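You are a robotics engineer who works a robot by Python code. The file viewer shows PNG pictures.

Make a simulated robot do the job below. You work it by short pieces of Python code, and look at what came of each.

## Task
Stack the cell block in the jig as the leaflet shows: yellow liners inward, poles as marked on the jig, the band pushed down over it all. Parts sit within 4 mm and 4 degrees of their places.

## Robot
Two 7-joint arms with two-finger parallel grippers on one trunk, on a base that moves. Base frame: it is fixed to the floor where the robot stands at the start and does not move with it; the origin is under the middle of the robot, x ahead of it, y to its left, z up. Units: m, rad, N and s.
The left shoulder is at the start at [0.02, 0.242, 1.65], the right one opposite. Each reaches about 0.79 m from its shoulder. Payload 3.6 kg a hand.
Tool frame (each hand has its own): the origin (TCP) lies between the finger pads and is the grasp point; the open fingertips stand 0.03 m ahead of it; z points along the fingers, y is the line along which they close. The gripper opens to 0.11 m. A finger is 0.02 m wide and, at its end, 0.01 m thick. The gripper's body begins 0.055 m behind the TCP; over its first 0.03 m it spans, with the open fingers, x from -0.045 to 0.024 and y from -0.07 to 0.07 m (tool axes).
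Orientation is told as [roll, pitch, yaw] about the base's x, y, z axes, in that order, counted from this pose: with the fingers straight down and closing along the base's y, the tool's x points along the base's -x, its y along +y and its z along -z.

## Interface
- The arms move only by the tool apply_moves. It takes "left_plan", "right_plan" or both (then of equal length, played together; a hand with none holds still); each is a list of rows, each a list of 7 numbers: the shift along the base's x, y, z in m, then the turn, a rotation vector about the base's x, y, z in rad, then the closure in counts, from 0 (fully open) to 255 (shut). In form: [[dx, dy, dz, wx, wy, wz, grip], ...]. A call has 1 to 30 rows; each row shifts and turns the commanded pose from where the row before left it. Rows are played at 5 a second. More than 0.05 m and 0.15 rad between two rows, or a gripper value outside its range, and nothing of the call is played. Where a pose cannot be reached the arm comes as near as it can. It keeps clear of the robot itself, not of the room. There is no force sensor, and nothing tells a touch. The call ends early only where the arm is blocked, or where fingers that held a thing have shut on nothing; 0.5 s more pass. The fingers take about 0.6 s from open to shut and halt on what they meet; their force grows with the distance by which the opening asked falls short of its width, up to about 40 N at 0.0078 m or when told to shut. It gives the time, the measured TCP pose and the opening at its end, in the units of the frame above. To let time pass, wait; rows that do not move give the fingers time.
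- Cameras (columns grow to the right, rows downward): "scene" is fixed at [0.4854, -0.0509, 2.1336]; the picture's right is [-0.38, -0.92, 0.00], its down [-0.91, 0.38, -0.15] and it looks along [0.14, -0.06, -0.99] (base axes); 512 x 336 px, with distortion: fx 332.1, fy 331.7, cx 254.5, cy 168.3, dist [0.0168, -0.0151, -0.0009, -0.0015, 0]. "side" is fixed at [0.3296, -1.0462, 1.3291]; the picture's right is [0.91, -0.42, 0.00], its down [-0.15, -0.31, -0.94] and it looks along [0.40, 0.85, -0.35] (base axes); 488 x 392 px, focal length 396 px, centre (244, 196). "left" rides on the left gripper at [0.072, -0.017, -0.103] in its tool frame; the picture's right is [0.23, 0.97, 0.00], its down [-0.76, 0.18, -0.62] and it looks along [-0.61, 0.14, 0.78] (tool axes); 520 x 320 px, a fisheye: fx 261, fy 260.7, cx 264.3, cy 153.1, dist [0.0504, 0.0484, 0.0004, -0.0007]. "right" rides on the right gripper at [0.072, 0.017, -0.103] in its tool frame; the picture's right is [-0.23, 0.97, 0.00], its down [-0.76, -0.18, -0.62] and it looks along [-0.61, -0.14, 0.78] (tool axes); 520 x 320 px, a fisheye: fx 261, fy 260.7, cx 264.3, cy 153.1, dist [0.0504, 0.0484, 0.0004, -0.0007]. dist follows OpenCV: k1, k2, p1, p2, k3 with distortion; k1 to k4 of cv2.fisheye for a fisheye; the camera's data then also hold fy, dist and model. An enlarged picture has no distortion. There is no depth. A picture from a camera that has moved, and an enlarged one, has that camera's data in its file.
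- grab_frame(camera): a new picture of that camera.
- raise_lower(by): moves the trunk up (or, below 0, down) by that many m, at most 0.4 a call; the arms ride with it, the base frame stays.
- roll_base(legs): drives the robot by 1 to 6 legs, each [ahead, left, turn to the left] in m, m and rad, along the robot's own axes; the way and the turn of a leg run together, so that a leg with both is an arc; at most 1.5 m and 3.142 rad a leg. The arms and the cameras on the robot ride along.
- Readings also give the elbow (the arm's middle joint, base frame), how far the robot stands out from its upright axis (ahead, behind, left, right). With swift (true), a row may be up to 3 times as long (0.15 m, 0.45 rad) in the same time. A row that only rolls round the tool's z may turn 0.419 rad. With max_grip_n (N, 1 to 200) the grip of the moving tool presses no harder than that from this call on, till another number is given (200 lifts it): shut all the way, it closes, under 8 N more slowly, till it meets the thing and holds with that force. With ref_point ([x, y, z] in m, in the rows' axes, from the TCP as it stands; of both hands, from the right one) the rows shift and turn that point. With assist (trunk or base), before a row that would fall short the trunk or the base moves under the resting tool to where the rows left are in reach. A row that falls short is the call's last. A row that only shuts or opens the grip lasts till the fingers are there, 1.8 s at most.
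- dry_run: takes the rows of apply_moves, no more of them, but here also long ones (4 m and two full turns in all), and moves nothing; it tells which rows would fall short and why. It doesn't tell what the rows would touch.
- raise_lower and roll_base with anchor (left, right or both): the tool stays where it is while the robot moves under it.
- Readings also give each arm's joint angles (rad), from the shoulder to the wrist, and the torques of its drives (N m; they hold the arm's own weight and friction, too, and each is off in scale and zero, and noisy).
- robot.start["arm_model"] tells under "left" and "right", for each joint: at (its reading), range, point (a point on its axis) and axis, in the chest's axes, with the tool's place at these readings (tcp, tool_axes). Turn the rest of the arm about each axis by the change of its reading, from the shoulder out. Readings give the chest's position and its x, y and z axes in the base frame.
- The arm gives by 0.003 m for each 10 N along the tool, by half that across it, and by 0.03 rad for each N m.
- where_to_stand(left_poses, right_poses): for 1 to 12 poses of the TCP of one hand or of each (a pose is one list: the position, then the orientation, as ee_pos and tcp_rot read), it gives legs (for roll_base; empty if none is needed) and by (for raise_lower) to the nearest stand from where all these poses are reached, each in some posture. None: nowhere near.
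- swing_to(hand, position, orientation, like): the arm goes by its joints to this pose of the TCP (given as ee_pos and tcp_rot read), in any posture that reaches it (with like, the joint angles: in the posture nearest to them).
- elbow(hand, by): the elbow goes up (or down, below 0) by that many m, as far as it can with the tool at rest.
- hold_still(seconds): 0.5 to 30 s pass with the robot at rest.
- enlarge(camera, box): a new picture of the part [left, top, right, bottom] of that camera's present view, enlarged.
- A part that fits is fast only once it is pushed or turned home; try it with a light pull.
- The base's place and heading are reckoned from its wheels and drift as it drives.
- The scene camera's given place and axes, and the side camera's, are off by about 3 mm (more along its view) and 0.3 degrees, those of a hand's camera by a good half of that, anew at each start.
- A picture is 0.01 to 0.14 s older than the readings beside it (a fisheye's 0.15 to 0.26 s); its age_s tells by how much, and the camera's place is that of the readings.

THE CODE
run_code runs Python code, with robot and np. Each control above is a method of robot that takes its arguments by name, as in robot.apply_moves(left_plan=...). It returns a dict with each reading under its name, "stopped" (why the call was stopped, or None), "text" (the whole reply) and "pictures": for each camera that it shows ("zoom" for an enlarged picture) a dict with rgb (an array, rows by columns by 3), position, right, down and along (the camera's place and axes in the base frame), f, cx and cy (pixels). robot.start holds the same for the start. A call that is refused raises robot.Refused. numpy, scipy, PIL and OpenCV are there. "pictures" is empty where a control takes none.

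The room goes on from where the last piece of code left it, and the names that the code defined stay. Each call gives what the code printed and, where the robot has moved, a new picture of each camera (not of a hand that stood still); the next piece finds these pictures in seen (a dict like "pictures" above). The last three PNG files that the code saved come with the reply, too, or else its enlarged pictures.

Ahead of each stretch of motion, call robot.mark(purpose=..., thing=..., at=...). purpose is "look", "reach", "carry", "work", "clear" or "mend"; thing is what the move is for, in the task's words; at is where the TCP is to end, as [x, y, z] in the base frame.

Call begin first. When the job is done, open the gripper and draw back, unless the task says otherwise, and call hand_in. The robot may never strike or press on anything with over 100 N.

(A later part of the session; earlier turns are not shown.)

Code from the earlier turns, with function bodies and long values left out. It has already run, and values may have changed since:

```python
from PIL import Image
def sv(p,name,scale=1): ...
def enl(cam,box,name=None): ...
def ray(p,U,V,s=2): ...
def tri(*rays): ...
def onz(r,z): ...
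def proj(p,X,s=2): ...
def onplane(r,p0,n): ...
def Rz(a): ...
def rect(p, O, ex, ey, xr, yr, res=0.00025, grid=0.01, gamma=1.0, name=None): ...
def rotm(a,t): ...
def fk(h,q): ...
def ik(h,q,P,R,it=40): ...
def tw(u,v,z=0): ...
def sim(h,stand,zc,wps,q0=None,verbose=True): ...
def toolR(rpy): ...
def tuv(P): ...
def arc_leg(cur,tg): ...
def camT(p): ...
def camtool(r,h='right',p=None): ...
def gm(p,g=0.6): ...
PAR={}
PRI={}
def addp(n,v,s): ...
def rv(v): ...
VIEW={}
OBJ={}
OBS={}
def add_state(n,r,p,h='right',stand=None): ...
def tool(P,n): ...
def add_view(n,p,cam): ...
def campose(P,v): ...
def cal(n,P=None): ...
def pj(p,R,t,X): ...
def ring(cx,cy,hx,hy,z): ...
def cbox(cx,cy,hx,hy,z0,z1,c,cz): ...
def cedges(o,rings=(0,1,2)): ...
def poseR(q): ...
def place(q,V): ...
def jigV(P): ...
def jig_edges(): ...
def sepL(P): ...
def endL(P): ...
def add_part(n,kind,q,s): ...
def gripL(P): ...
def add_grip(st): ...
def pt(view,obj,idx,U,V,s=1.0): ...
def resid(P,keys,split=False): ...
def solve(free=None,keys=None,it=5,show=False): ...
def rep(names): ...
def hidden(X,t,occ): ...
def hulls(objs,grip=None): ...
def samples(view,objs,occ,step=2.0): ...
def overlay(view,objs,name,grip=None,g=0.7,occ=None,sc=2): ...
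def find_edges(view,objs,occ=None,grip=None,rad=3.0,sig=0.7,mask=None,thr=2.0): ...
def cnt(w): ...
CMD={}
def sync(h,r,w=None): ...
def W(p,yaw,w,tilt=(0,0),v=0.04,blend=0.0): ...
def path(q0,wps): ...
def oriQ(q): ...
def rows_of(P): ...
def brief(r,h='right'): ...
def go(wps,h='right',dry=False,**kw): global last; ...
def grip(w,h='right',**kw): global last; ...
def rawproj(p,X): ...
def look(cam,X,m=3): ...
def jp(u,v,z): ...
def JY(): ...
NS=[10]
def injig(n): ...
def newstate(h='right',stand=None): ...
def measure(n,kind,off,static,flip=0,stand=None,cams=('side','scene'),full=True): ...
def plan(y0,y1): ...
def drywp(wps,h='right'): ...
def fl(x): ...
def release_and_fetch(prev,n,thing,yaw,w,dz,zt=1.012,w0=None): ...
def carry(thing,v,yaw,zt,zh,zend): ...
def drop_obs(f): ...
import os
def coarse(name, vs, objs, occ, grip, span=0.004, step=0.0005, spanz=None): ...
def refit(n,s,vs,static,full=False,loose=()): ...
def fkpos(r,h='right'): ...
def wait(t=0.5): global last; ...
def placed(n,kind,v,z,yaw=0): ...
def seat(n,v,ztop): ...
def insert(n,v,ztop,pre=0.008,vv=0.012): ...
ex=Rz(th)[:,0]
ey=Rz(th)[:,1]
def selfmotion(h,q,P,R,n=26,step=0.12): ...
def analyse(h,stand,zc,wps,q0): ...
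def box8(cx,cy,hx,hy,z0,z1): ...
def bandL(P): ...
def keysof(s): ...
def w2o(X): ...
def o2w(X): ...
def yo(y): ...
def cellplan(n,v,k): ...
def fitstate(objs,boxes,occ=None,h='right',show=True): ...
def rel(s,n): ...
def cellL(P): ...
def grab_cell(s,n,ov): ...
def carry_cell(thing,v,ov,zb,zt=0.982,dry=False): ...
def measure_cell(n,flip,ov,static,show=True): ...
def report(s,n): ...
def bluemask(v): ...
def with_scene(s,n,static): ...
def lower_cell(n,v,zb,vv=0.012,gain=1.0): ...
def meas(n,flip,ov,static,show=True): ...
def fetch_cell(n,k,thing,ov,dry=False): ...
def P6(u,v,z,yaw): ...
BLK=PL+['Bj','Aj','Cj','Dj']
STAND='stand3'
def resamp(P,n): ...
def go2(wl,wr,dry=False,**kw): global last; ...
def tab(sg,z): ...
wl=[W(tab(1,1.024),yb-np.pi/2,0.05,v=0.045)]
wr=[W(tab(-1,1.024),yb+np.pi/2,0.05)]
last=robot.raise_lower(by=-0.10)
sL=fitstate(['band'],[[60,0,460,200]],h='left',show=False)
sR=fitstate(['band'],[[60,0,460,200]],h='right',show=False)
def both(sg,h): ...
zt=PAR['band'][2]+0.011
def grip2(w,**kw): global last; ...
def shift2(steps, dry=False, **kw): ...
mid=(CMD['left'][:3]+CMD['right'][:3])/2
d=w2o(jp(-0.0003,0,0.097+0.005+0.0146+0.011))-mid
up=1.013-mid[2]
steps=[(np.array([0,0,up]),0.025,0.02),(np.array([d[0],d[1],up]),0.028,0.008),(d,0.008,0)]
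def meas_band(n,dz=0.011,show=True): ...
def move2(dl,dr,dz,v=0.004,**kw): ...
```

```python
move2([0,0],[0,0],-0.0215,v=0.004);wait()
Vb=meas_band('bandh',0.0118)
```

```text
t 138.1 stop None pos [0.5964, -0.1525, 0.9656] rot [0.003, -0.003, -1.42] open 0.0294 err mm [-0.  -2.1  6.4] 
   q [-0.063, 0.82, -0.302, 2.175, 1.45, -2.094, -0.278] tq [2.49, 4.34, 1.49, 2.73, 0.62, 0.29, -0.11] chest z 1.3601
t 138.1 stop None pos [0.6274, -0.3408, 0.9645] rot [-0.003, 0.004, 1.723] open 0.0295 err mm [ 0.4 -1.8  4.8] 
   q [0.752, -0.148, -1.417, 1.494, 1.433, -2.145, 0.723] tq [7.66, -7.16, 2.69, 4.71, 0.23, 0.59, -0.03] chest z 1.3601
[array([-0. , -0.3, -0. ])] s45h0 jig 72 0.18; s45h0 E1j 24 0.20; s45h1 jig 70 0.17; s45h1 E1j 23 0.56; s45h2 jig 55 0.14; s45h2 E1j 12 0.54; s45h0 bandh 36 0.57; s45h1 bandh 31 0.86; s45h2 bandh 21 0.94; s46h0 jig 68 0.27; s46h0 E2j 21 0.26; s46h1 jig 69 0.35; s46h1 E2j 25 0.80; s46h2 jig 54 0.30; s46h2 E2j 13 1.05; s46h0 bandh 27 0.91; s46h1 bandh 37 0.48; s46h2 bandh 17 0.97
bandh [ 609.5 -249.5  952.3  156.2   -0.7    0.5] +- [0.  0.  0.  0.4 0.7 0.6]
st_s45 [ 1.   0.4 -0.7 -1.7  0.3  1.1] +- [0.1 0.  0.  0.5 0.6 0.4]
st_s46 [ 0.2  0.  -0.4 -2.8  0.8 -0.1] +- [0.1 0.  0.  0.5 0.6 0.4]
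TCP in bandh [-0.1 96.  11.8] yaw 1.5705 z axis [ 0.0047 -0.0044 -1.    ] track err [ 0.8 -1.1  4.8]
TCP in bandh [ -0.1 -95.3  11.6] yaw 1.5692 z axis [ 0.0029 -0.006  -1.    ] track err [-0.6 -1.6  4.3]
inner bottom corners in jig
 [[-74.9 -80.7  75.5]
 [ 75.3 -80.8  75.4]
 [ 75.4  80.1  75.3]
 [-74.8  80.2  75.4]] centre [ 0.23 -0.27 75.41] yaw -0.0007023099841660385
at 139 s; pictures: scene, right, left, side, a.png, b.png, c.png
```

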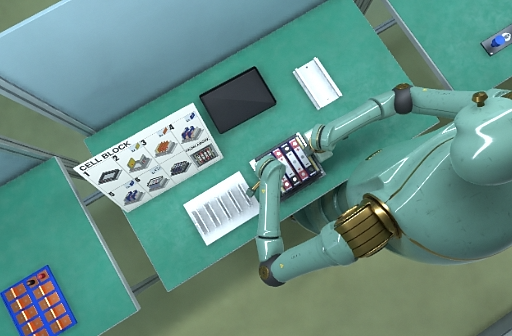

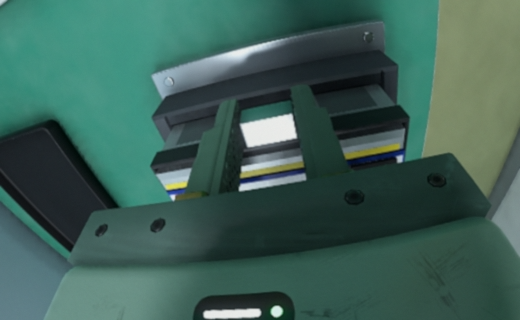

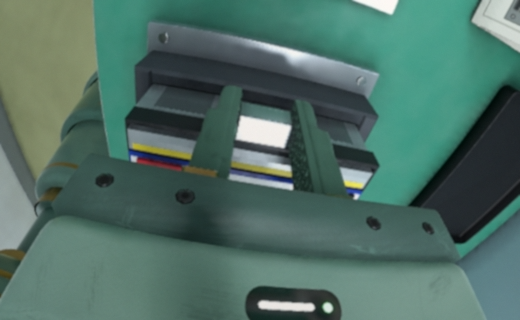

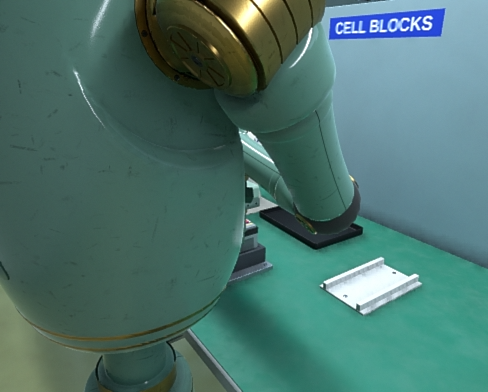

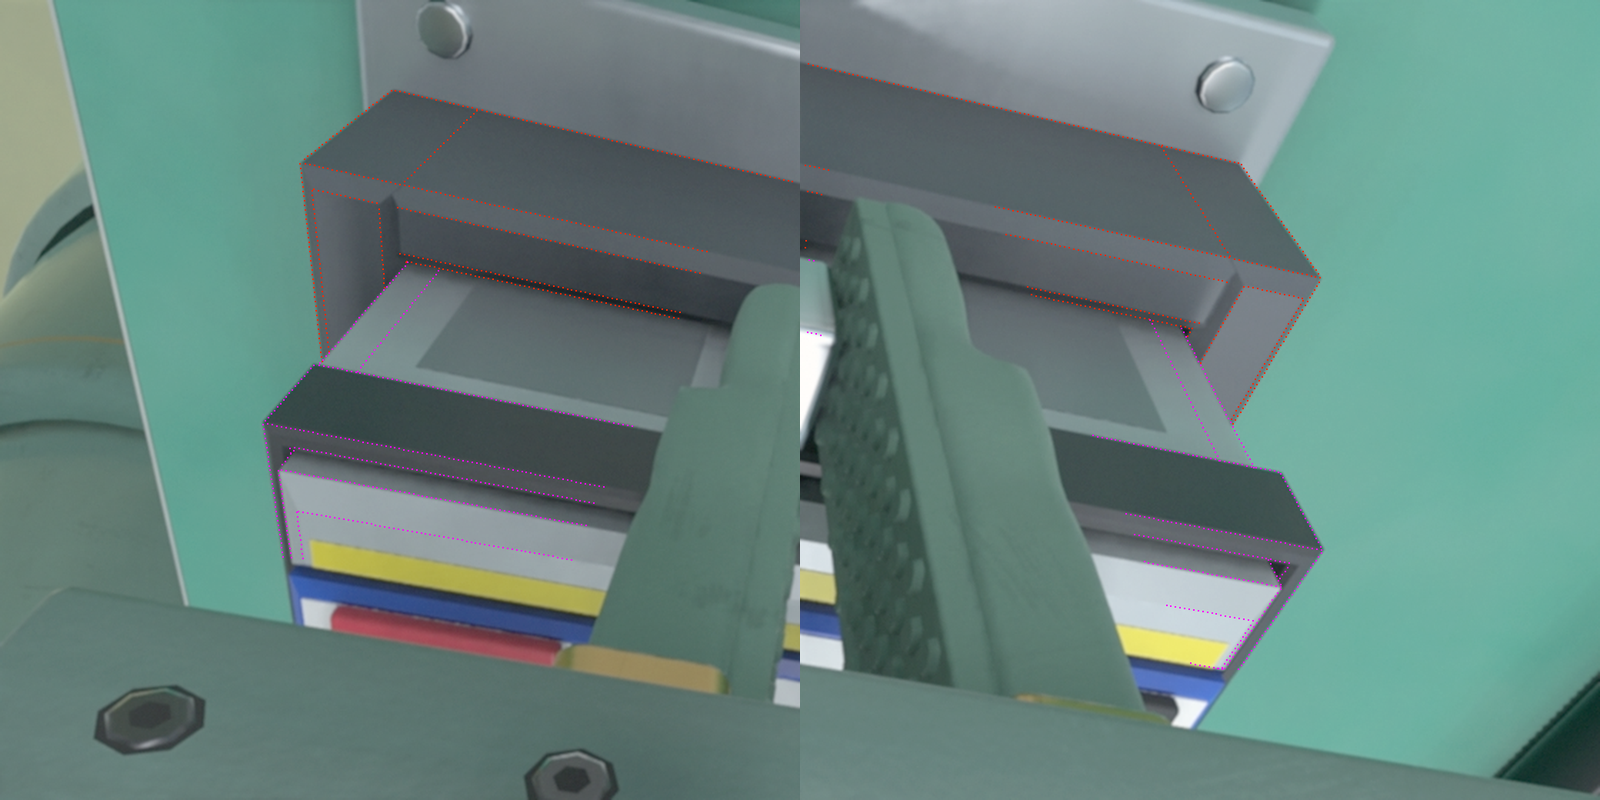

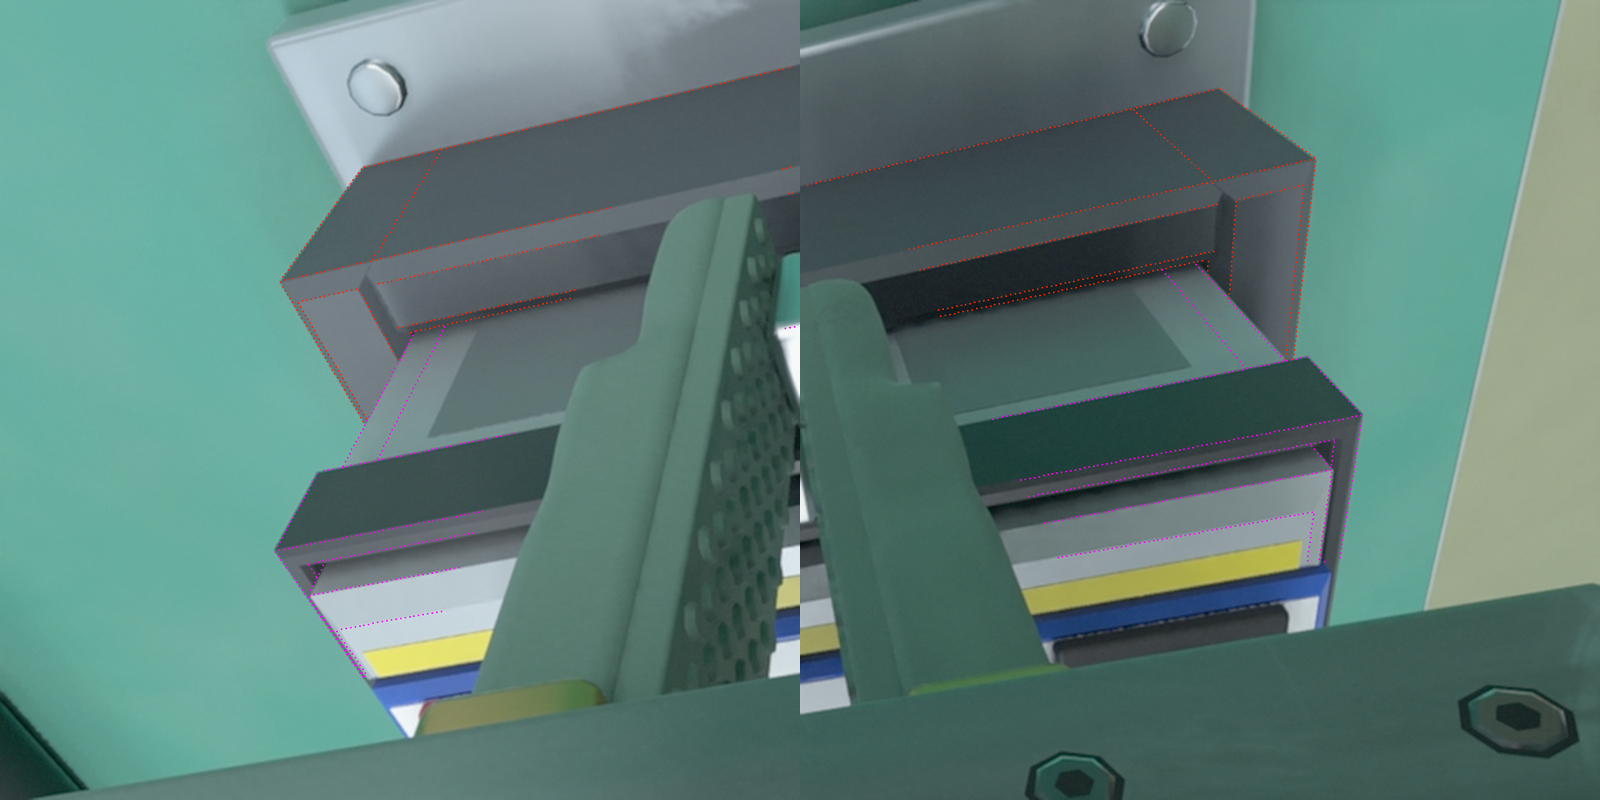

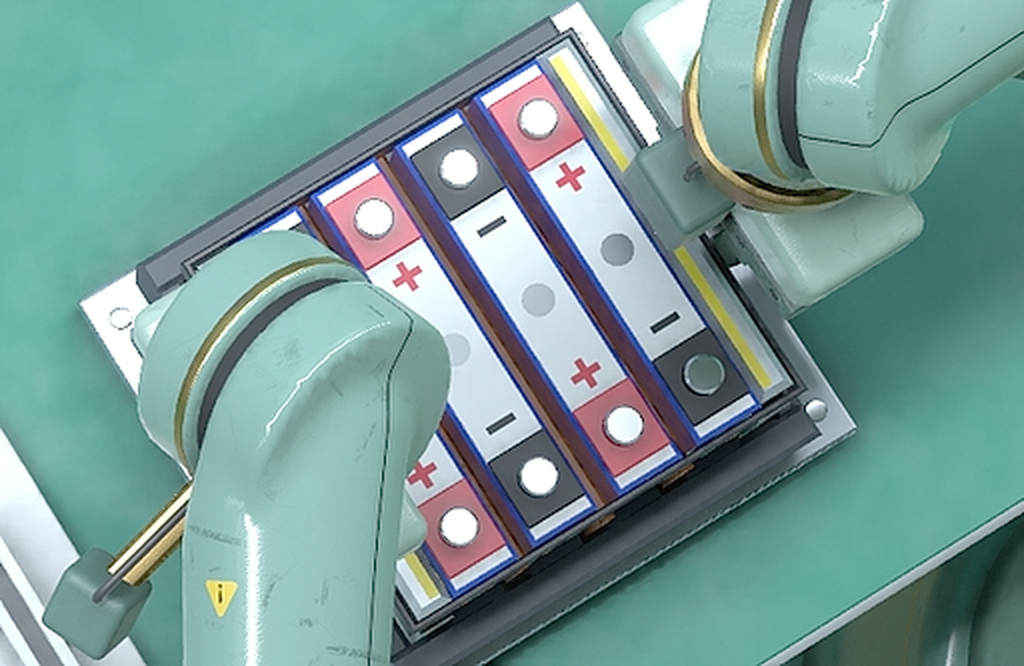

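```python
move2([0,0],[0,0],-0.004,v=0.002);wait()
Vb=meas_band('bandh',0.0118,show=False)
e=np.mean([w2o(tool(PAR,'s%d'%(NS[0]-k))[1])[2]-CMD[h][2] for k,h in[(1,'left'),(0,'right')]]);print(e)
move2([0,0],[0,0],e+0.0025,v=0.004);wait()
Vb2=meas_band('bandh',0.0118)
for f in 'ab': os.remove(f+'.png')
```

```text
t 139.4 stop None pos [0.5964, -0.1524, 0.9656] rot [0.003, -0.003, -1.42] open 0.0294 err mm [-0.  -2.  10.4] 
   q [-0.063, 0.822, -0.302, 2.171, 1.45, -2.089, -0.283] tq [-1.53, 2.53, -1.19, -0.16, 0.7, 0.53, -0.28] chest z 1.36
t 139.4 stop None pos [0.6273, -0.3408, 0.9645] rot [-0.004, -0.001, 1.723] open 0.0295 err mm [ 0.3 -1.8  8.8] 
   q [0.75, -0.15, -1.415, 1.491, 1.428, -2.14, 0.717] tq [5.65, -6.14, 0.9, 1.9, -0.02, 1.03, -0.1] chest z 1.36
[array([-0. , -0.3, -0. ])] s47h0 jig 71 0.20; s47h0 E1j 25 0.30; s47h1 jig 68 0.21; s47h1 E1j 24 0.44; s47h2 jig 55 0.16; s47h2 E1j 12 0.39; s47h0 bandh 36 0.69; s47h1 bandh 31 0.74; s47h2 bandh 22 0.69; s48h0 jig 69 0.22; s48h0 E2j 22 0.32; s48h1 jig 67 0.31; s48h1 E2j 30 0.57; s48h2 jig 50 0.24; s48h2 E2j 13 0.87; s48h0 bandh 27 0.99; s48h1 bandh 37 0.39; s48h2 bandh 21 0.95
bandh [ 609.5 -249.4  952.3  156.3   -0.3    0.7] +- [0.  0.  0.  0.4 0.7 0.6]
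st_s47 [ 1.   0.3 -0.7 -0.6  0.7  1. ] +- [0.1 0.  0.  0.5 0.6 0.4]
st_s48 [-0.1 -0.2 -0.  -2.2  0.5  1. ] +- [0.1 0.  0.  0.5 0.6 0.4]
TCP in bandh [-0.1 95.9 11.8] yaw 1.5703 z axis [ 0.0043 -0.0031 -1.    ] track err [ 0.8 -1.1  8.8]
TCP in bandh [ -0.  -95.3  11.6] yaw 1.57 z axis [ 0.003  -0.0017 -1.    ] track err [-0.6 -1.6  8.2]
inner bottom corners in jig
 [[-74.9 -80.6  75.5]
 [ 75.3 -80.7  75.4]
 [ 75.4  80.2  75.3]
 [-74.8  80.3  75.4]] centre [ 0.25 -0.22 75.38] yaw -0.0006232184149721209
0.00851498298025044
t 141.0 stop None pos [0.5957, -0.1517, 0.9667] rot [0.004, 0.001, -1.414] open 0.0294 err mm [-0.7 -1.3  0.5] 
   q [-0.07, 0.817, -0.293, 2.189, 1.456, -2.114, -0.262] tq [5.07, 4.91, 3.71, 4.83, 0.63, 0.12, -0.39] chest z 1.361
t 141.0 stop None pos [0.6267, -0.341, 0.9664] rot [-0.004, -0.002, 1.726] open 0.0295 err mm [-0.3 -2.  -0.3] 
   q [0.754, -0.143, -1.419, 1.511, 1.436, -2.147, 0.728] tq [11.36, -8.14, 5.54, 5.87, -0.56, 0.3, 0.07] chest z 1.361
[array([-0. , -0.3, -0. ])] s49h0 jig 67 0.23; s49h0 E1j 28 0.33; s49h1 jig 70 0.21; s49h1 E1j 23 0.54; s49h2 jig 56 0.18; s49h2 E1j 11 0.69; s49h0 bandh 36 0.61; s49h1 bandh 31 0.51; s49h2 bandh 22 0.70; s50h0 jig 67 0.26; s50h0 E2j 26 0.43; s50h1 jig 68 0.40; s50h1 E2j 35 0.68; s50h2 jig 55 0.29; s50h2 E2j 13 0.94; s50h0 bandh 31 0.74; s50h1 bandh 42 0.40; s50h2 bandh 22 0.88
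bandh [ 609.1 -249.   954.5  161.3   -0.5   -0.7] +- [0.  0.  0.  0.4 0.7 0.6]
st_s49 [ 0.6 -0.  -0.3 -2.2 -0.5  1.1] +- [0.1 0.  0.  0.5 0.6 0.4]
st_s50 [-0.1  0.9 -0.8 -1.5  0.6  1.1] +- [0.1 0.  0.  0.5 0.6 0.4]
TCP in bandh [-0.  95.9 11.8] yaw 1.5698 z axis [ 0.0039 -0.0006 -1.    ] track err [-0.  -0.8  0. ]
TCP in bandh [ -0.  -95.4  11.6] yaw 1.5704 z axis [ 0.0042 -0.0011 -1.    ] track err [-0.6 -1.1 -0.5]
inner bottom corners in jig
 [[-74.9 -80.5  77.6]
 [ 75.4 -79.9  77.7]
 [ 74.7  81.   77.6]
 [-75.6  80.4  77.5]] centre [-0.1   0.25 77.63] yaw 0.004404429556091993
at 141 s; pictures: scene, side, o.png, c.png
```

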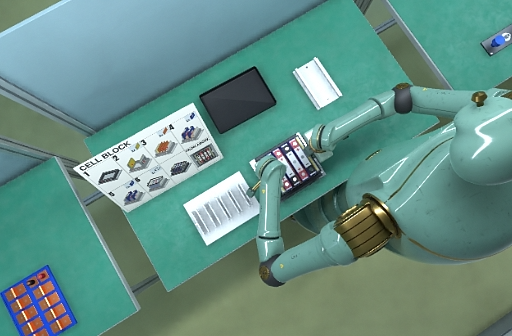

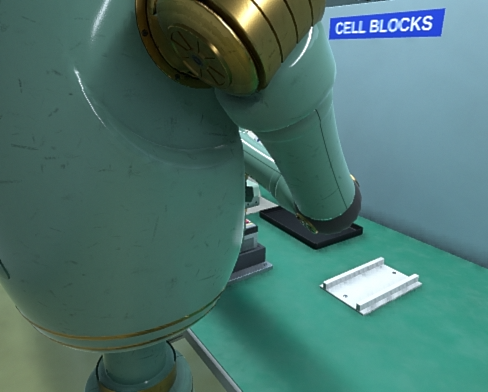

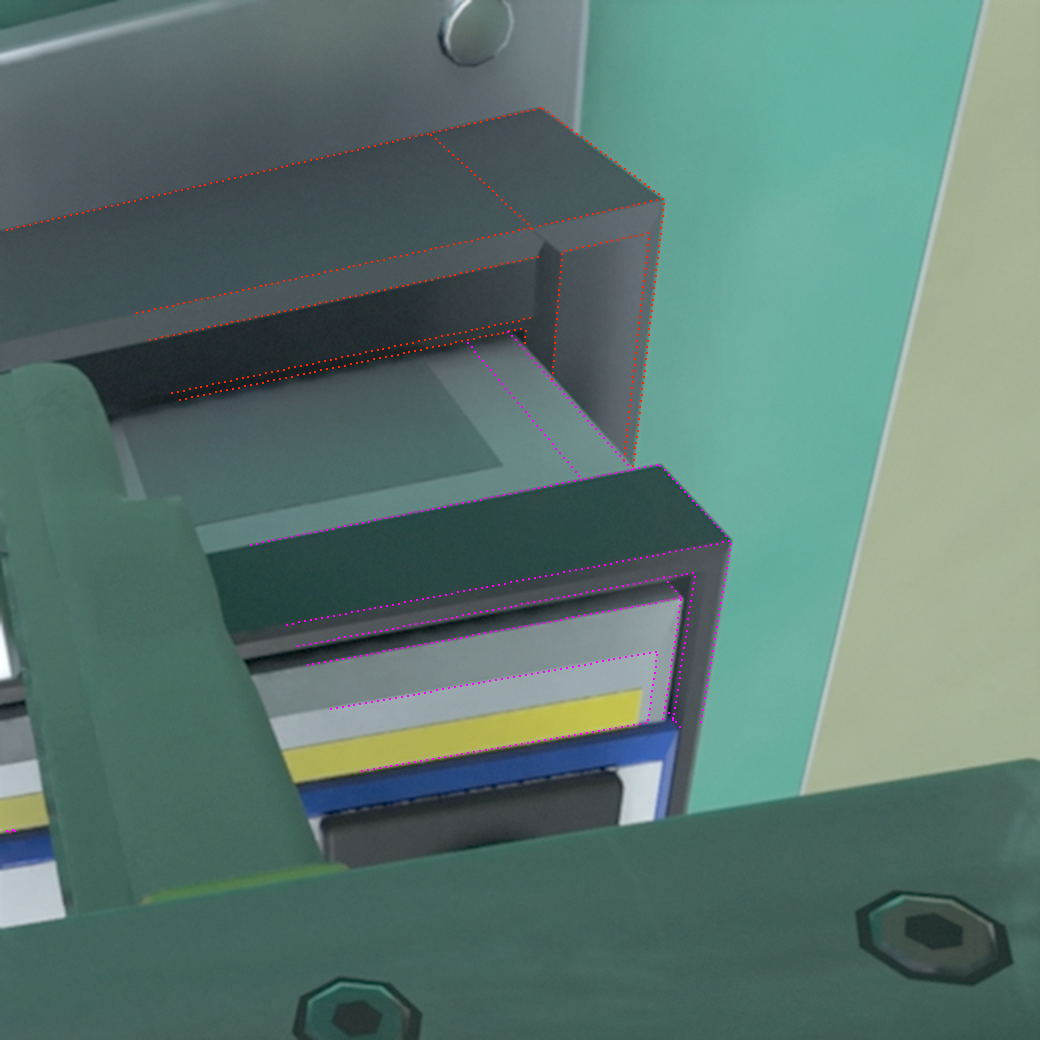

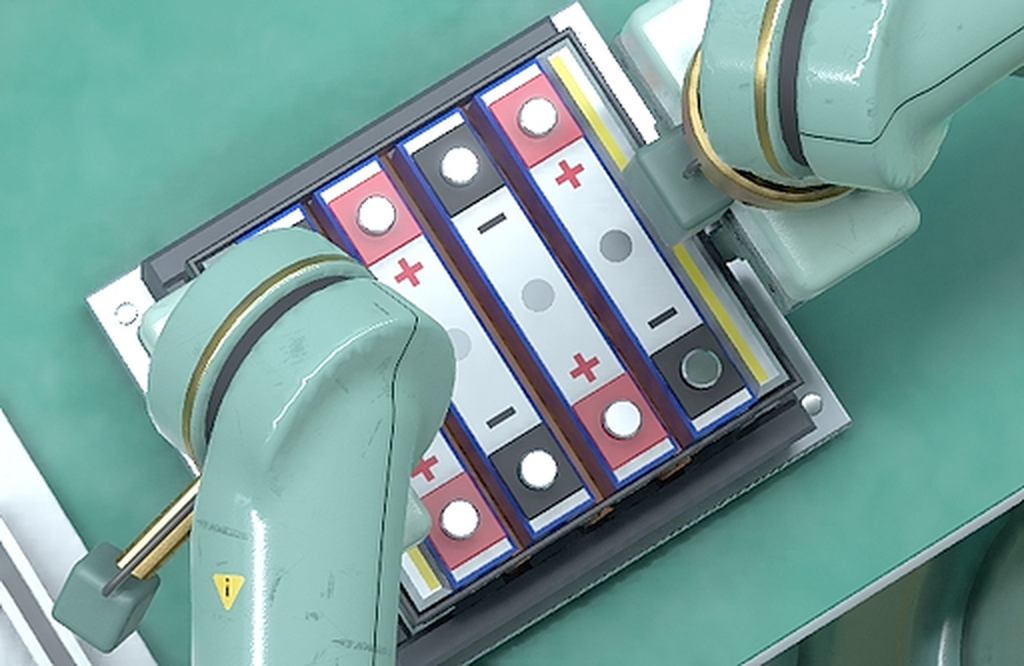

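```python
robot.mark(purpose='mend',thing='band',at=fl(CMD['right'][:3]+[0,0,-0.002]))
shift2([(np.array([0,0,0.0225]),0.006,0)])
wait();Vb=meas_band('bandh',0.0118,show=False)
dl=[-(Vb[2,0]+Vb[3,0])/2-0.0004,-Vb[:,1].mean()];dr=[-(Vb[0,0]+Vb[1,0])/2+0.0002,-Vb[:,1].mean()];print(dl,dr)
robot.mark(purpose='work',thing='band',at=fl(CMD['right'][:3]+[0,0,-0.0245]))
move2([0,0],[0,0],0.0905-Vb[:,2].mean(),v=0.003);wait()
Vb=meas_band('bandh',0.0118)
for f in ['a.png','b.png','/tmp/o.png']: os.remove(f)
```

```text
t 142.6 stop None pos [0.5966, -0.1511, 0.9891] rot [0.003, 0.006, -1.415] open 0.0294 err mm [ 0.2 -0.7  0.4] 
   q [-0.024, 0.873, -0.309, 2.243, 1.553, -2.169, -0.164] tq [5.55, 5.61, 4.72, 5.21, 0.82, 0.4, -0.47] chest z 1.3611
t 142.6 stop None pos [0.6259, -0.3415, 0.9892] rot [-0.004, -0.004, 1.726] open 0.0295 err mm [-1.1 -2.5  0. ] 
   q [0.794, -0.143, -1.41, 1.562, 1.524, -2.218, 0.805] tq [11.64, -7.31, 5.25, 5.64, -0.55, 0.22, 0.03] chest z 1.3611
[array([-0., -0., -0.])] s51h0 jig 64 0.16; s51h0 E1j 18 0.64; s51h1 jig 73 0.10; s51h1 E1j 19 0.36; s51h2 jig 81 0.11; s51h2 E1j 1 1.03; s51h0 bandh 41 0.52; s51h1 bandh 39 0.73; s51h2 bandh 22 0.57; s52h0 jig 71 0.16; s52h0 E2j 12 0.69; s52h1 jig 70 0.24; s52h1 E2j 9 1.79; s52h2 jig 81 0.14; s52h0 bandh 38 0.80; s52h1 bandh 47 0.59; s52h2 bandh 16 0.34
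bandh [ 609.6 -249.6  977.4  161.1    3.5   -0.7] +- [0.1 0.  0.  0.3 0.7 0.7]
st_s51 [ 0.2 -0.   0.3 -0.8  2.2  0.8] +- [0.1 0.1 0.1 0.5 0.6 0.4]
st_s52 [ 0.9  0.7 -0.1 -0.6  1.1  1.6] +- [0.1 0.1 0.1 0.5 0.6 0.4]
TCP in bandh [-0.  95.9 11.9] yaw 1.5689 z axis [ 0.0017  0.0042 -1.    ] track err [ 0.5 -1.3  0.9]
TCP in bandh [ -0.  -95.5  11.7] yaw 1.5693 z axis [ 0.0036  0.0039 -1.    ] track err [-0.  -1.8 -0.4]
inner bottom corners in jig
 [[-74.5 -81.1 100.2]
 [ 75.8 -80.5 100.3]
 [ 75.1  80.4 100.9]
 [-75.1  79.8 100.7]] centre [  0.32  -0.32 100.52] yaw 0.004137627344393047
[np.float64(-0.0003913703986431299), np.float64(0.0003195019616671936)] [np.float64(-0.00045735022794796706), np.float64(0.0003195019616671936)]
t 144.2 stop None pos [0.5966, -0.1508, 0.9784] rot [0.003, 0.003, -1.416] open 0.0294 err mm [ 0.2 -0.4 -0.3] 
   q [-0.044, 0.853, -0.305, 2.217, 1.508, -2.136, -0.213] tq [4.8, 4.51, 4.01, 5.75, 0.82, 0.44, -0.25] chest z 1.3611
t 144.2 stop None pos [0.6264, -0.341, 0.9793] rot [-0.004, 0.0, 1.726] open 0.0295 err mm [-0.6 -2.   0.1] 
   q [0.778, -0.147, -1.415, 1.532, 1.484, -2.185, 0.77] tq [11.74, -9.47, 5.46, 5.49, -0.35, 0.27, 0.18] chest z 1.3611
[array([-0., -0., -0.])] s53h0 jig 65 0.15; s53h0 E1j 16 0.32; s53h1 jig 72 0.15; s53h1 E1j 14 0.48; s53h2 jig 70 0.13; s53h0 bandh 42 0.57; s53h1 bandh 34 0.63; s53h2 bandh 21 0.39; s54h0 jig 72 0.19; s54h0 E2j 16 0.74; s54h1 jig 69 0.29; s54h1 E2j 14 0.50; s54h2 jig 80 0.16; s54h0 bandh 36 0.70; s54h1 bandh 41 0.38; s54h2 bandh 21 0.88
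bandh [ 609.5 -248.5  967.   160.9    0.3   -0.9] +- [0.  0.  0.  0.3 0.7 0.6]
st_s53 [ 0.6  0.1 -0.1  0.2  0.9  0.9] +- [0.1 0.1 0.1 0.6 0.6 0.4]
st_s54 [ 0.8  0.7 -0.9 -0.4  2.1  0.8] +- [0.1 0.  0.1 0.5 0.6 0.4]
TCP in bandh [-0.1 95.9 11.9] yaw 1.5688 z axis [ 0.0028  0.003  -1.    ] track err [ 0.4 -0.3  0.2]
TCP in bandh [  0.1 -95.4  11.6] yaw 1.5692 z axis [ 0.0036  0.0008 -1.    ] track err [-0.1 -0.7 -0.6]
inner bottom corners in jig
 [[-74.4 -80.1  90. ]
 [ 75.8 -79.5  90.1]
 [ 75.2  81.4  90.2]
 [-75.   80.8  90.1]] centre [ 0.41  0.69 90.1 ] yaw 0.003980847352038991
at 145 s; pictures: scene, right, left, side, c.png
```

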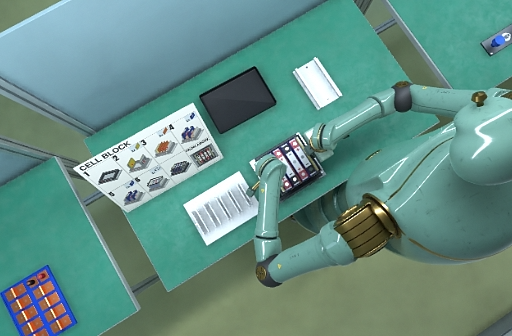

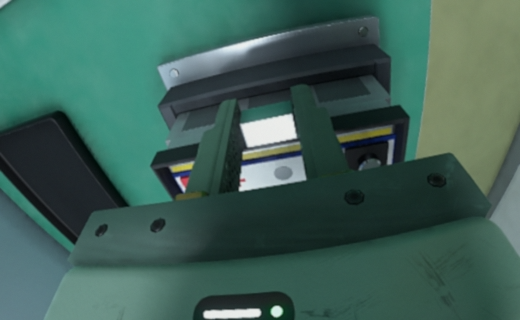

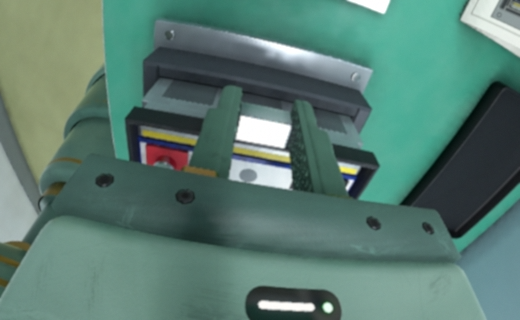

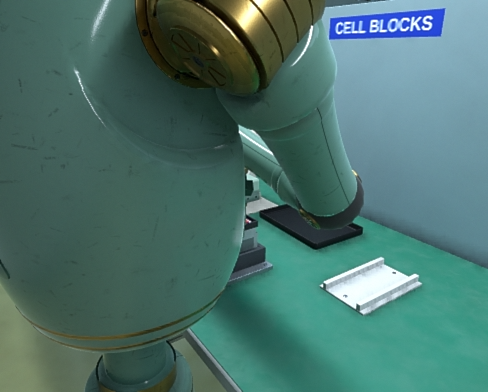

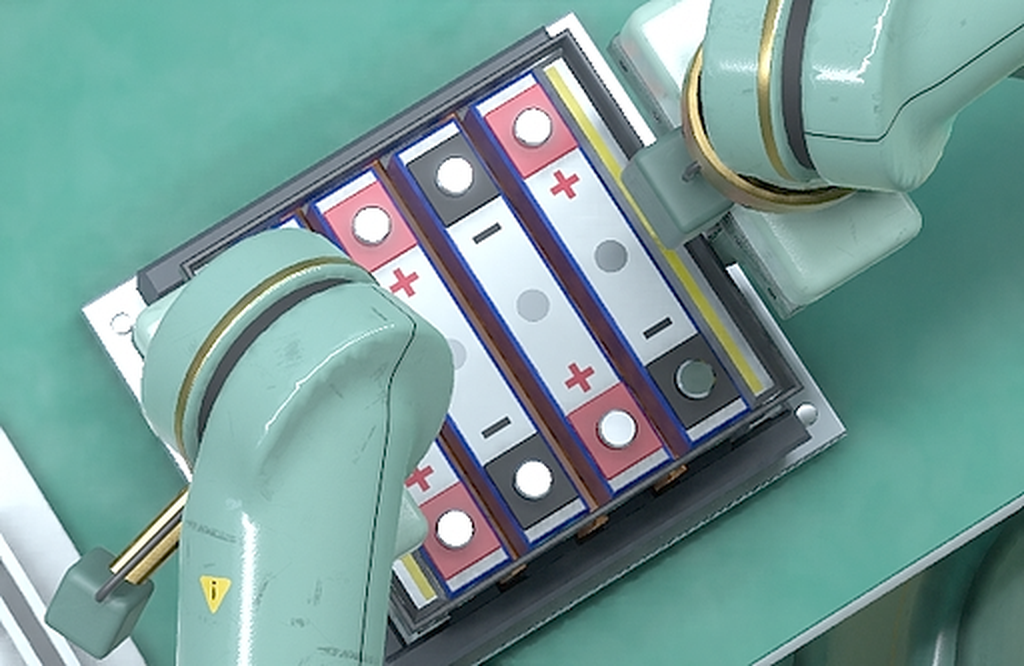

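```python
move2([0,-0.0005],[0,-0.0005],-0.0217,v=0.004);wait()
Vb=meas_band('bandh',0.0118)
for f in ['a.png','b.png','/tmp/o.png']: os.remove(f)
```

```text
t 146.3 stop None pos [0.5964, -0.1526, 0.9634] rot [0.001, 0.005, -1.416] open 0.0294 err mm [-0.1 -1.7  6.4] 
   q [-0.065, 0.81, -0.3, 2.173, 1.447, -2.11, -0.272] tq [0.33, 2.35, 0.35, 2.08, 0.74, 0.81, -0.26] chest z 1.3615
t 146.3 stop None pos [0.6267, -0.3413, 0.9638] rot [-0.004, -0.004, 1.726] open 0.0295 err mm [-0.4 -1.8  6.3] 
   q [0.754, -0.145, -1.422, 1.496, 1.426, -2.128, 0.712] tq [7.91, -6.69, 2.82, 2.89, -0.36, 0.68, 0.05] chest z 1.3615
[array([-0. , -0. ,  0.3])] s55h0 jig 66 0.20; s55h0 E1j 25 0.14; s55h1 jig 68 0.17; s55h1 E1j 23 0.71; s55h2 jig 55 0.15; s55h2 E1j 11 0.57; s55h0 bandh 36 0.55; s55h1 bandh 32 0.87; s55h2 bandh 23 0.67; s56h0 jig 67 0.25; s56h0 E2j 21 0.53; s56h1 jig 68 0.24; s56h1 E2j 18 0.73; s56h2 jig 55 0.24; s56h2 E2j 16 0.26; s56h0 bandh 26 1.04; s56h1 bandh 36 0.53; s56h2 bandh 20 0.96
bandh [ 609.1 -249.3  952.3  159.9   -1.4    0.4] +- [0.  0.  0.  0.4 0.7 0.6]
st_s55 [ 0.3  0.5  0.  -1.   0.5  1. ] +- [0.1 0.  0.  0.5 0.6 0.4]
st_s56 [-0.1  0.5 -0.4 -2.5  0.2  1.3] +- [0.1 0.  0.  0.5 0.7 0.4]
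TCP in bandh [-0.1 95.8 11.8] yaw 1.5688 z axis [ 0.0037  0.0039 -1.    ] track err [-0.  -0.7  7. ]
TCP in bandh [ -0.  -95.5  11.5] yaw 1.5695 z axis [ 0.0037  0.0041 -1.    ] track err [-0.7 -1.   6.4]
inner bottom corners in jig
 [[-75.  -80.8  75.5]
 [ 75.2 -80.3  75.5]
 [ 74.7  80.6  75.2]
 [-75.5  80.1  75.3]] centre [-0.14 -0.08 75.38] yaw 0.0029899459057222133
at 147 s; pictures: scene, right, left, side, c.png
```

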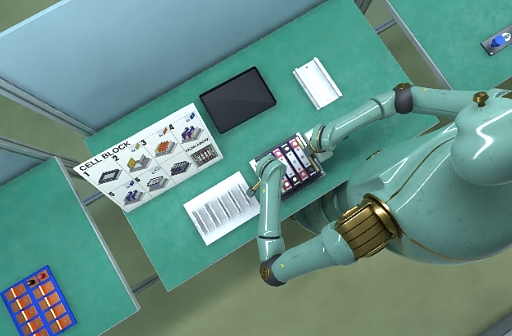

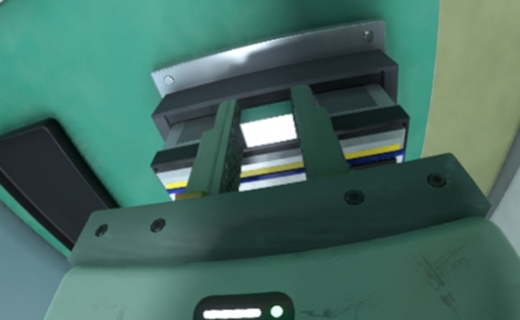

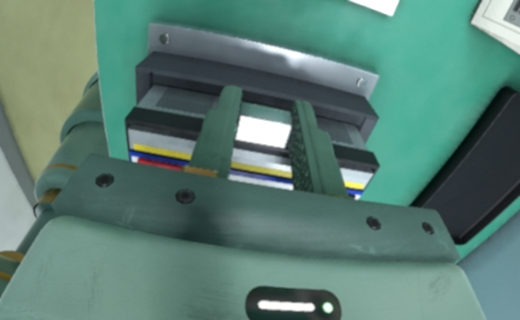

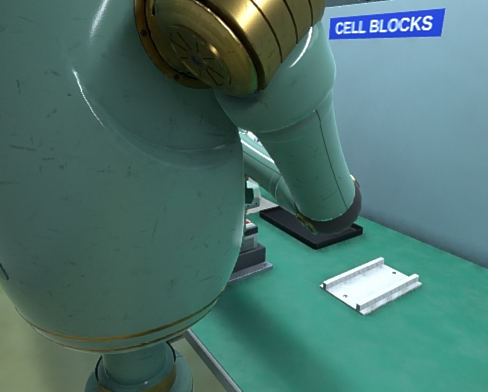

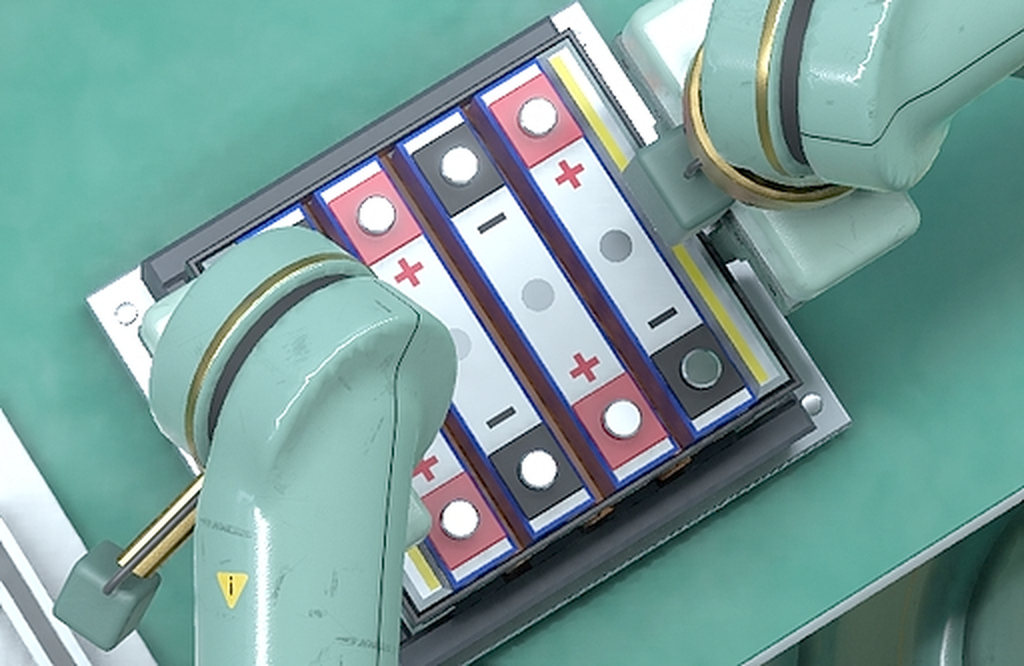

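```python
robot.mark(purpose='clear',thing='band',at=fl(CMD['right'][:3]+0.05*ex-0.10*ey+[0,0,0.09]))
shift2([(np.array([0,0,0.005]),0.003,0)])
grip2(0.06)
f=lambda h,sg:[W(CMD[h][:3]+sg*0.012*ey+[0,0,0.035],CMD[h][3],0.075,blend=0.012),W(CMD[h][:3]+0.05*ex+sg*0.10*ey+[0,0,0.085],CMD[h][3],0.11)]
go2(f('left',1),f('right',-1),dry=True)
go2(f('left',1),f('right',-1));wait()
ALL=BLK+['bandh'];X=np.concatenate([OBJ[n]['V'](PAR) for n in ALL])
drop_obs(lambda k:k[1] in ALL)
add_view('fscene',look('scene',X),'scene')
ss=[]
for h in['left','right']:
    s=newstate(h,STAND);add_view(s+'h',look(h,X),s);ss.append(s)
    coarse('st_'+s,[s+'h'],['jig'],ALL+['jig'],s,0.003)
for n in ALL:
    PRI[n][0][:]=PAR[n];PRI[n][1][:]=[0.002,0.002,0.002,0.01,0.005,0.005]
for rad in[3,2,2]:
    find_edges('fscene',ALL,occ=ALL+['jig'],rad=2)
    for s in ss: find_edges(s+'h',ALL+['jig'],grip=s,rad=rad)
    solve(free=ALL+['st_'+s for s in ss],keys=keysof('fscene')+keysof(ss[0])+keysof(ss[1]),it=3)
for n in ALL: print(n,np.round((PAR[n][:3]-PAR['jig'][:3])@Rz(JY())*1000,1),np.round(np.degrees([(PAR[n][3]-JY()+np.pi/2)%(2*np.pi)-np.pi/2,*PAR[n][4:]]),2))
sv(gm(VIEW['fscene']['p'],0.8),'a.png',2);sv(gm(VIEW[ss[0]+'h']['p'],0.7),'b.png',2);sv(gm(VIEW[ss[1]+'h']['p'],0.7),'c.png',2)
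```

```text
t 147.4 stop None pos [0.5963, -0.1527, 0.9633] rot [0.004, 0.004, -1.416] open 0.0294 err mm [-0.2 -1.8  1.3] 
   q [-0.066, 0.813, -0.302, 2.182, 1.445, -2.11, -0.265] tq [4.21, 4.87, 2.86, 4.16, 0.85, 0.33, -0.19] chest z 1.3603
t 147.4 stop None pos [0.6266, -0.3414, 0.9638] rot [-0.005, -0.005, 1.724] open 0.0295 err mm [-0.5 -1.9  1.3] 
   q [0.756, -0.14, -1.422, 1.508, 1.428, -2.131, 0.719] tq [10.96, -7.65, 4.59, 5.55, -0.38, 0.18, 0.09] chest z 1.3603
t 148.8 stop None pos [0.6267, -0.34, 0.9625] rot [0.001, 0.003, 1.725] open 0.0606 err mm [-0.4 -0.5  0. ] 
   q [0.756, -0.147, -1.424, 1.494, 1.433, -2.133, 0.717] tq [10.36, -7.07, 4.32, 4.95, -0.06, -0.03, -0.02] chest z 1.3606
t 148.8 stop None pos [0.5974, -0.1516, 0.9615] rot [-0.002, -0.003, -1.418] open 0.0604 err mm [ 0.9 -0.7 -0.5] 
   q [-0.066, 0.812, -0.3, 2.175, 1.449, -2.105, -0.276] tq [5.92, 6.22, 4.93, 4.49, 0.01, 0.02, -0.19] chest z 1.3606
6 every row is in reach
t 150.5 stop None pos [0.6312, -0.0437, 1.0467] rot [0.003, -0.001, -1.42] open 0.11 err mm [ 0.9  0.6 -0.3] 
   q [0.077, 1.04, -0.105, 2.03, 1.826, -2.175, -0.407] tq [8.15, 8.86, 6.2, 2.84, 0.02, -0.12, -0.15] chest z 1.3607
t 150.5 stop None pos [0.6904, -0.4307, 1.0467] rot [-0.003, -0.006, 1.724] open 0.1101 err mm [-1.7 -0.3 -0.8] 
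   q [0.934, 0.161, -1.302, 1.869, 1.829, -2.36, 0.878] tq [12.76, -3.84, 5.07, 3.61, -0.07, 0.0, -0.06] chest z 1.3607
E1j [-0.7 72.3 96.9] [-0.08  0.03 -0.  ]
S1j [ 0.7 34.3 74.9] [0.06 0.   0.  ]
S2j [-0.6 -0.2 74.9] [-0.05  0.    0.  ]
S3j [ -0.4 -34.2  74.9] [0.02 0.   0.  ]
E2j [  0.4 -72.1  96.9] [180.03  -0.     0.02]
Bj [-0.6 51.1 98. ] [179.95   0.     0.07]
Aj [-0.3 17.9 98.6] [ 0.08 -0.   -0.09]
Cj [ -0.7 -17.6  97.6] [180.18   0.     0.05]
Dj [ -0.2 -51.4  98.4] [ 0.17  0.   -0.1 ]
bandh [-0.5 -0.4 89.9] [ 0.16 -0.04 -0.08]
at 151 s; pictures: scene, right, left, side, a.png, b.png, c.png
```

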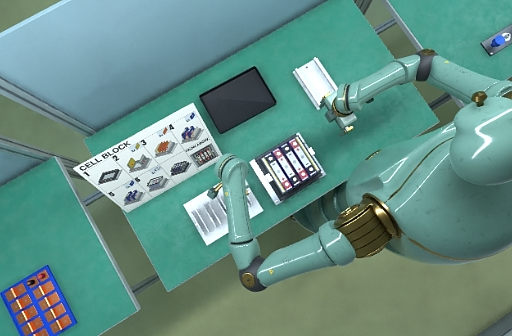

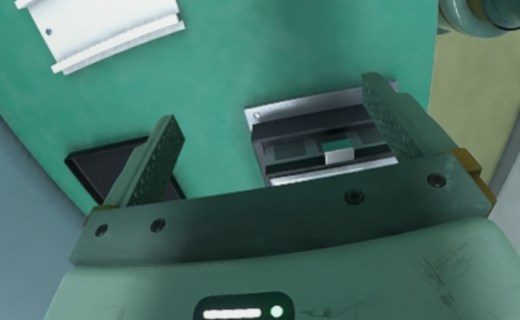

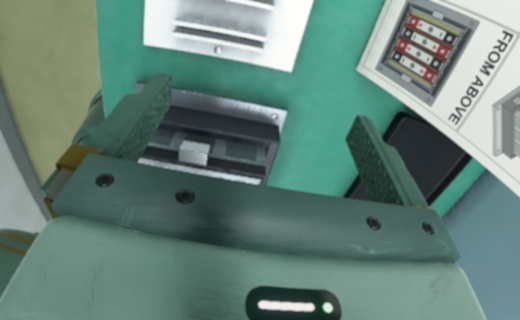

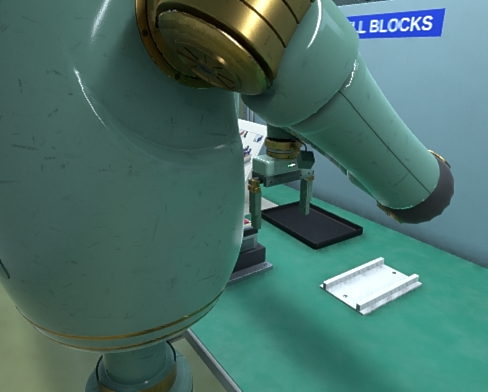

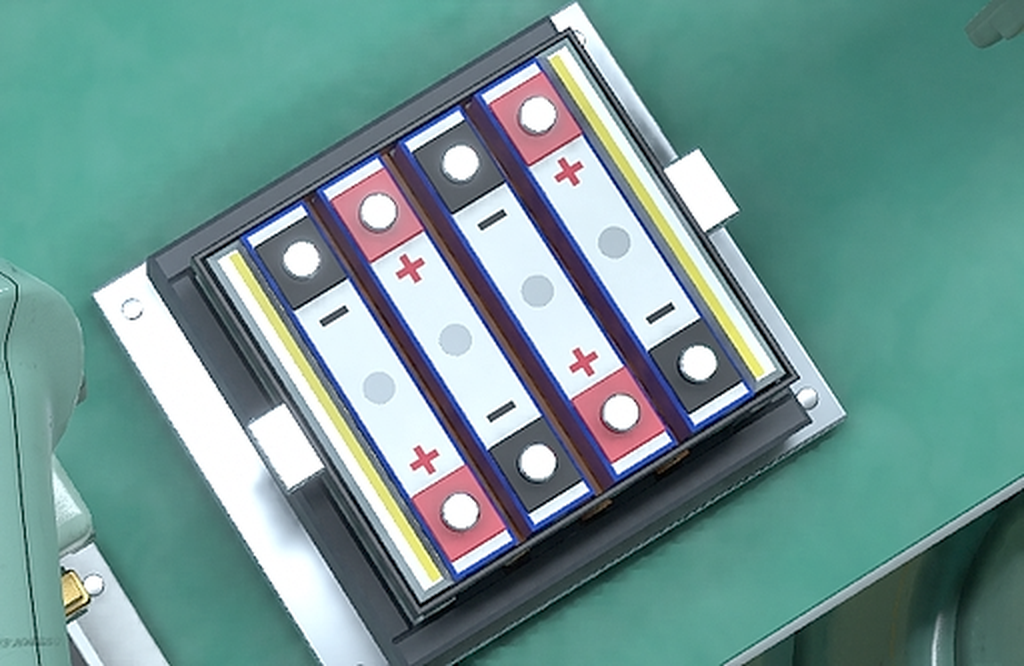

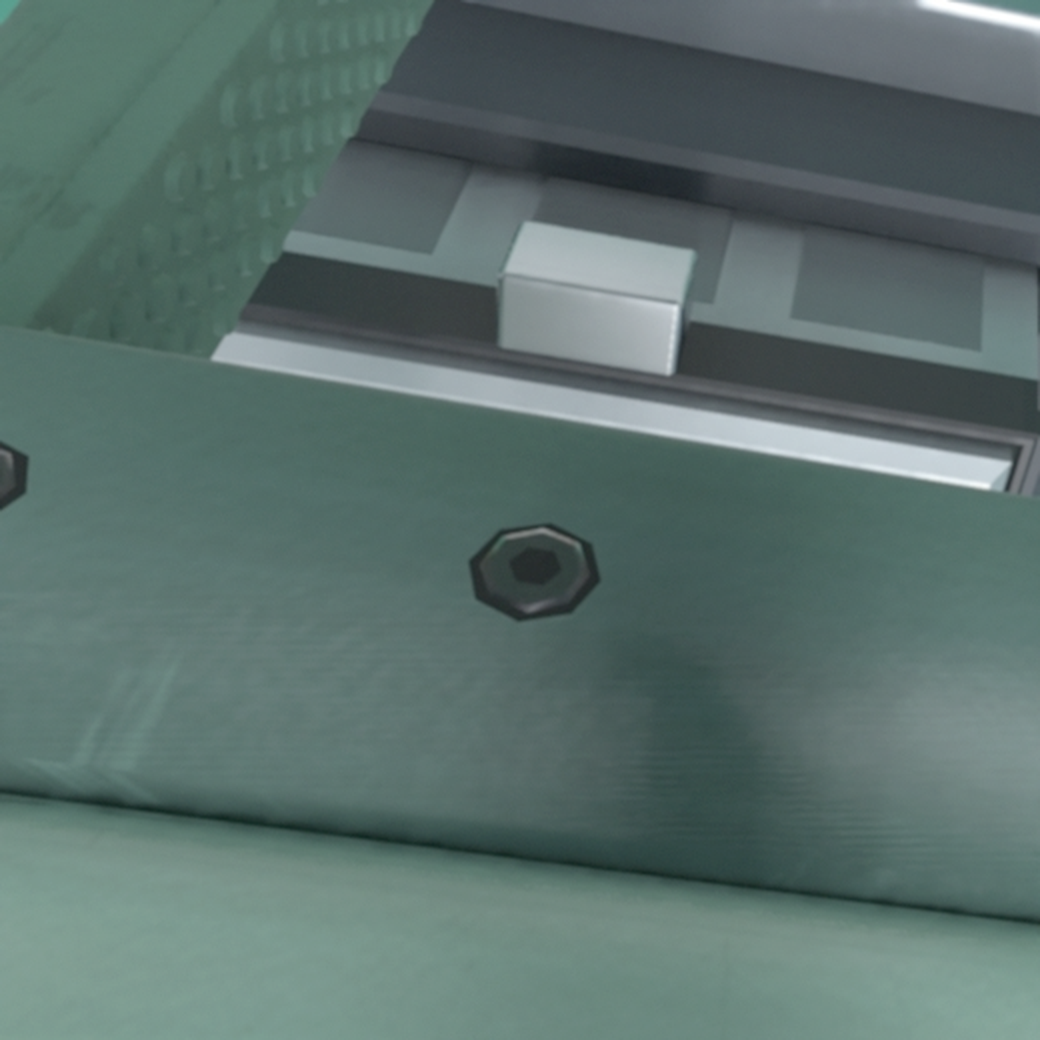

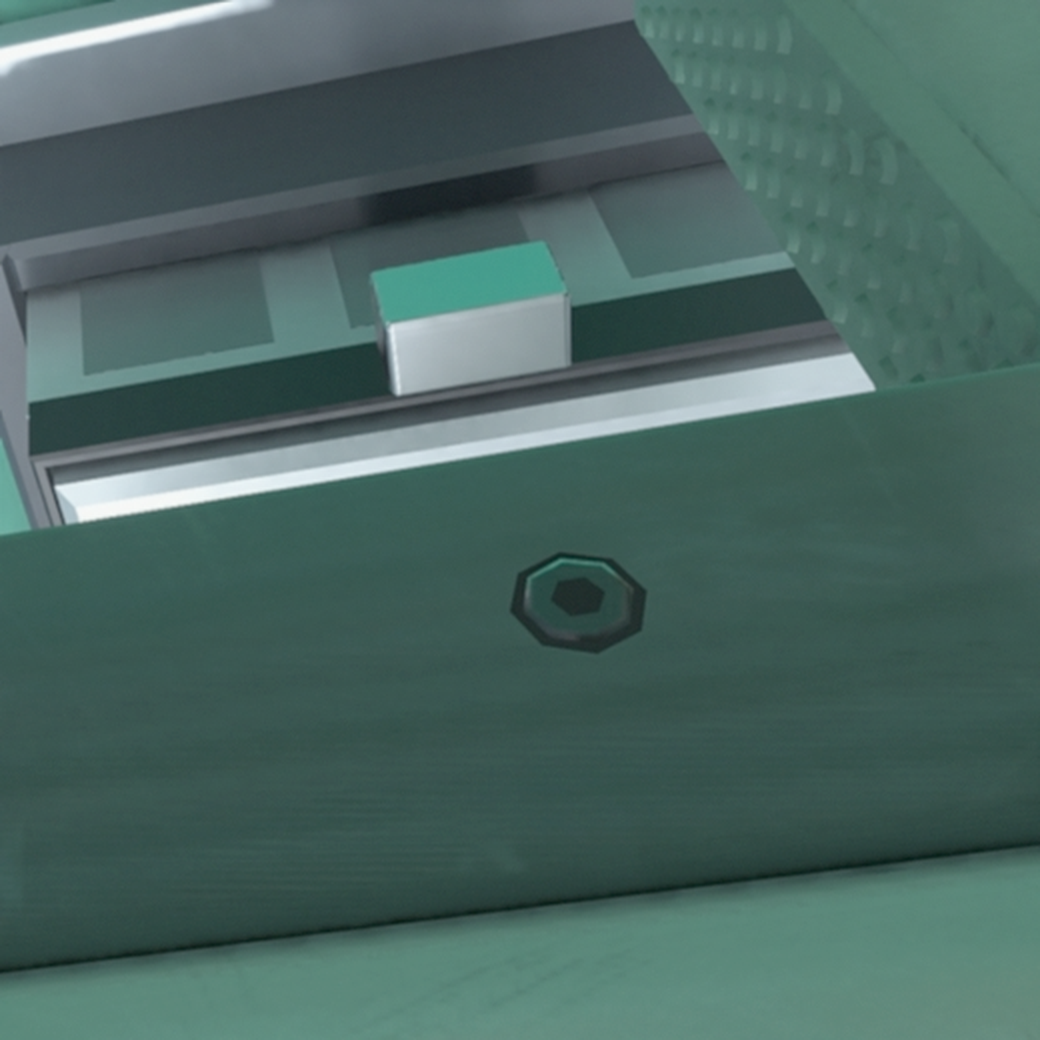

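Request:
hand_in()

```text
Handed in.
```

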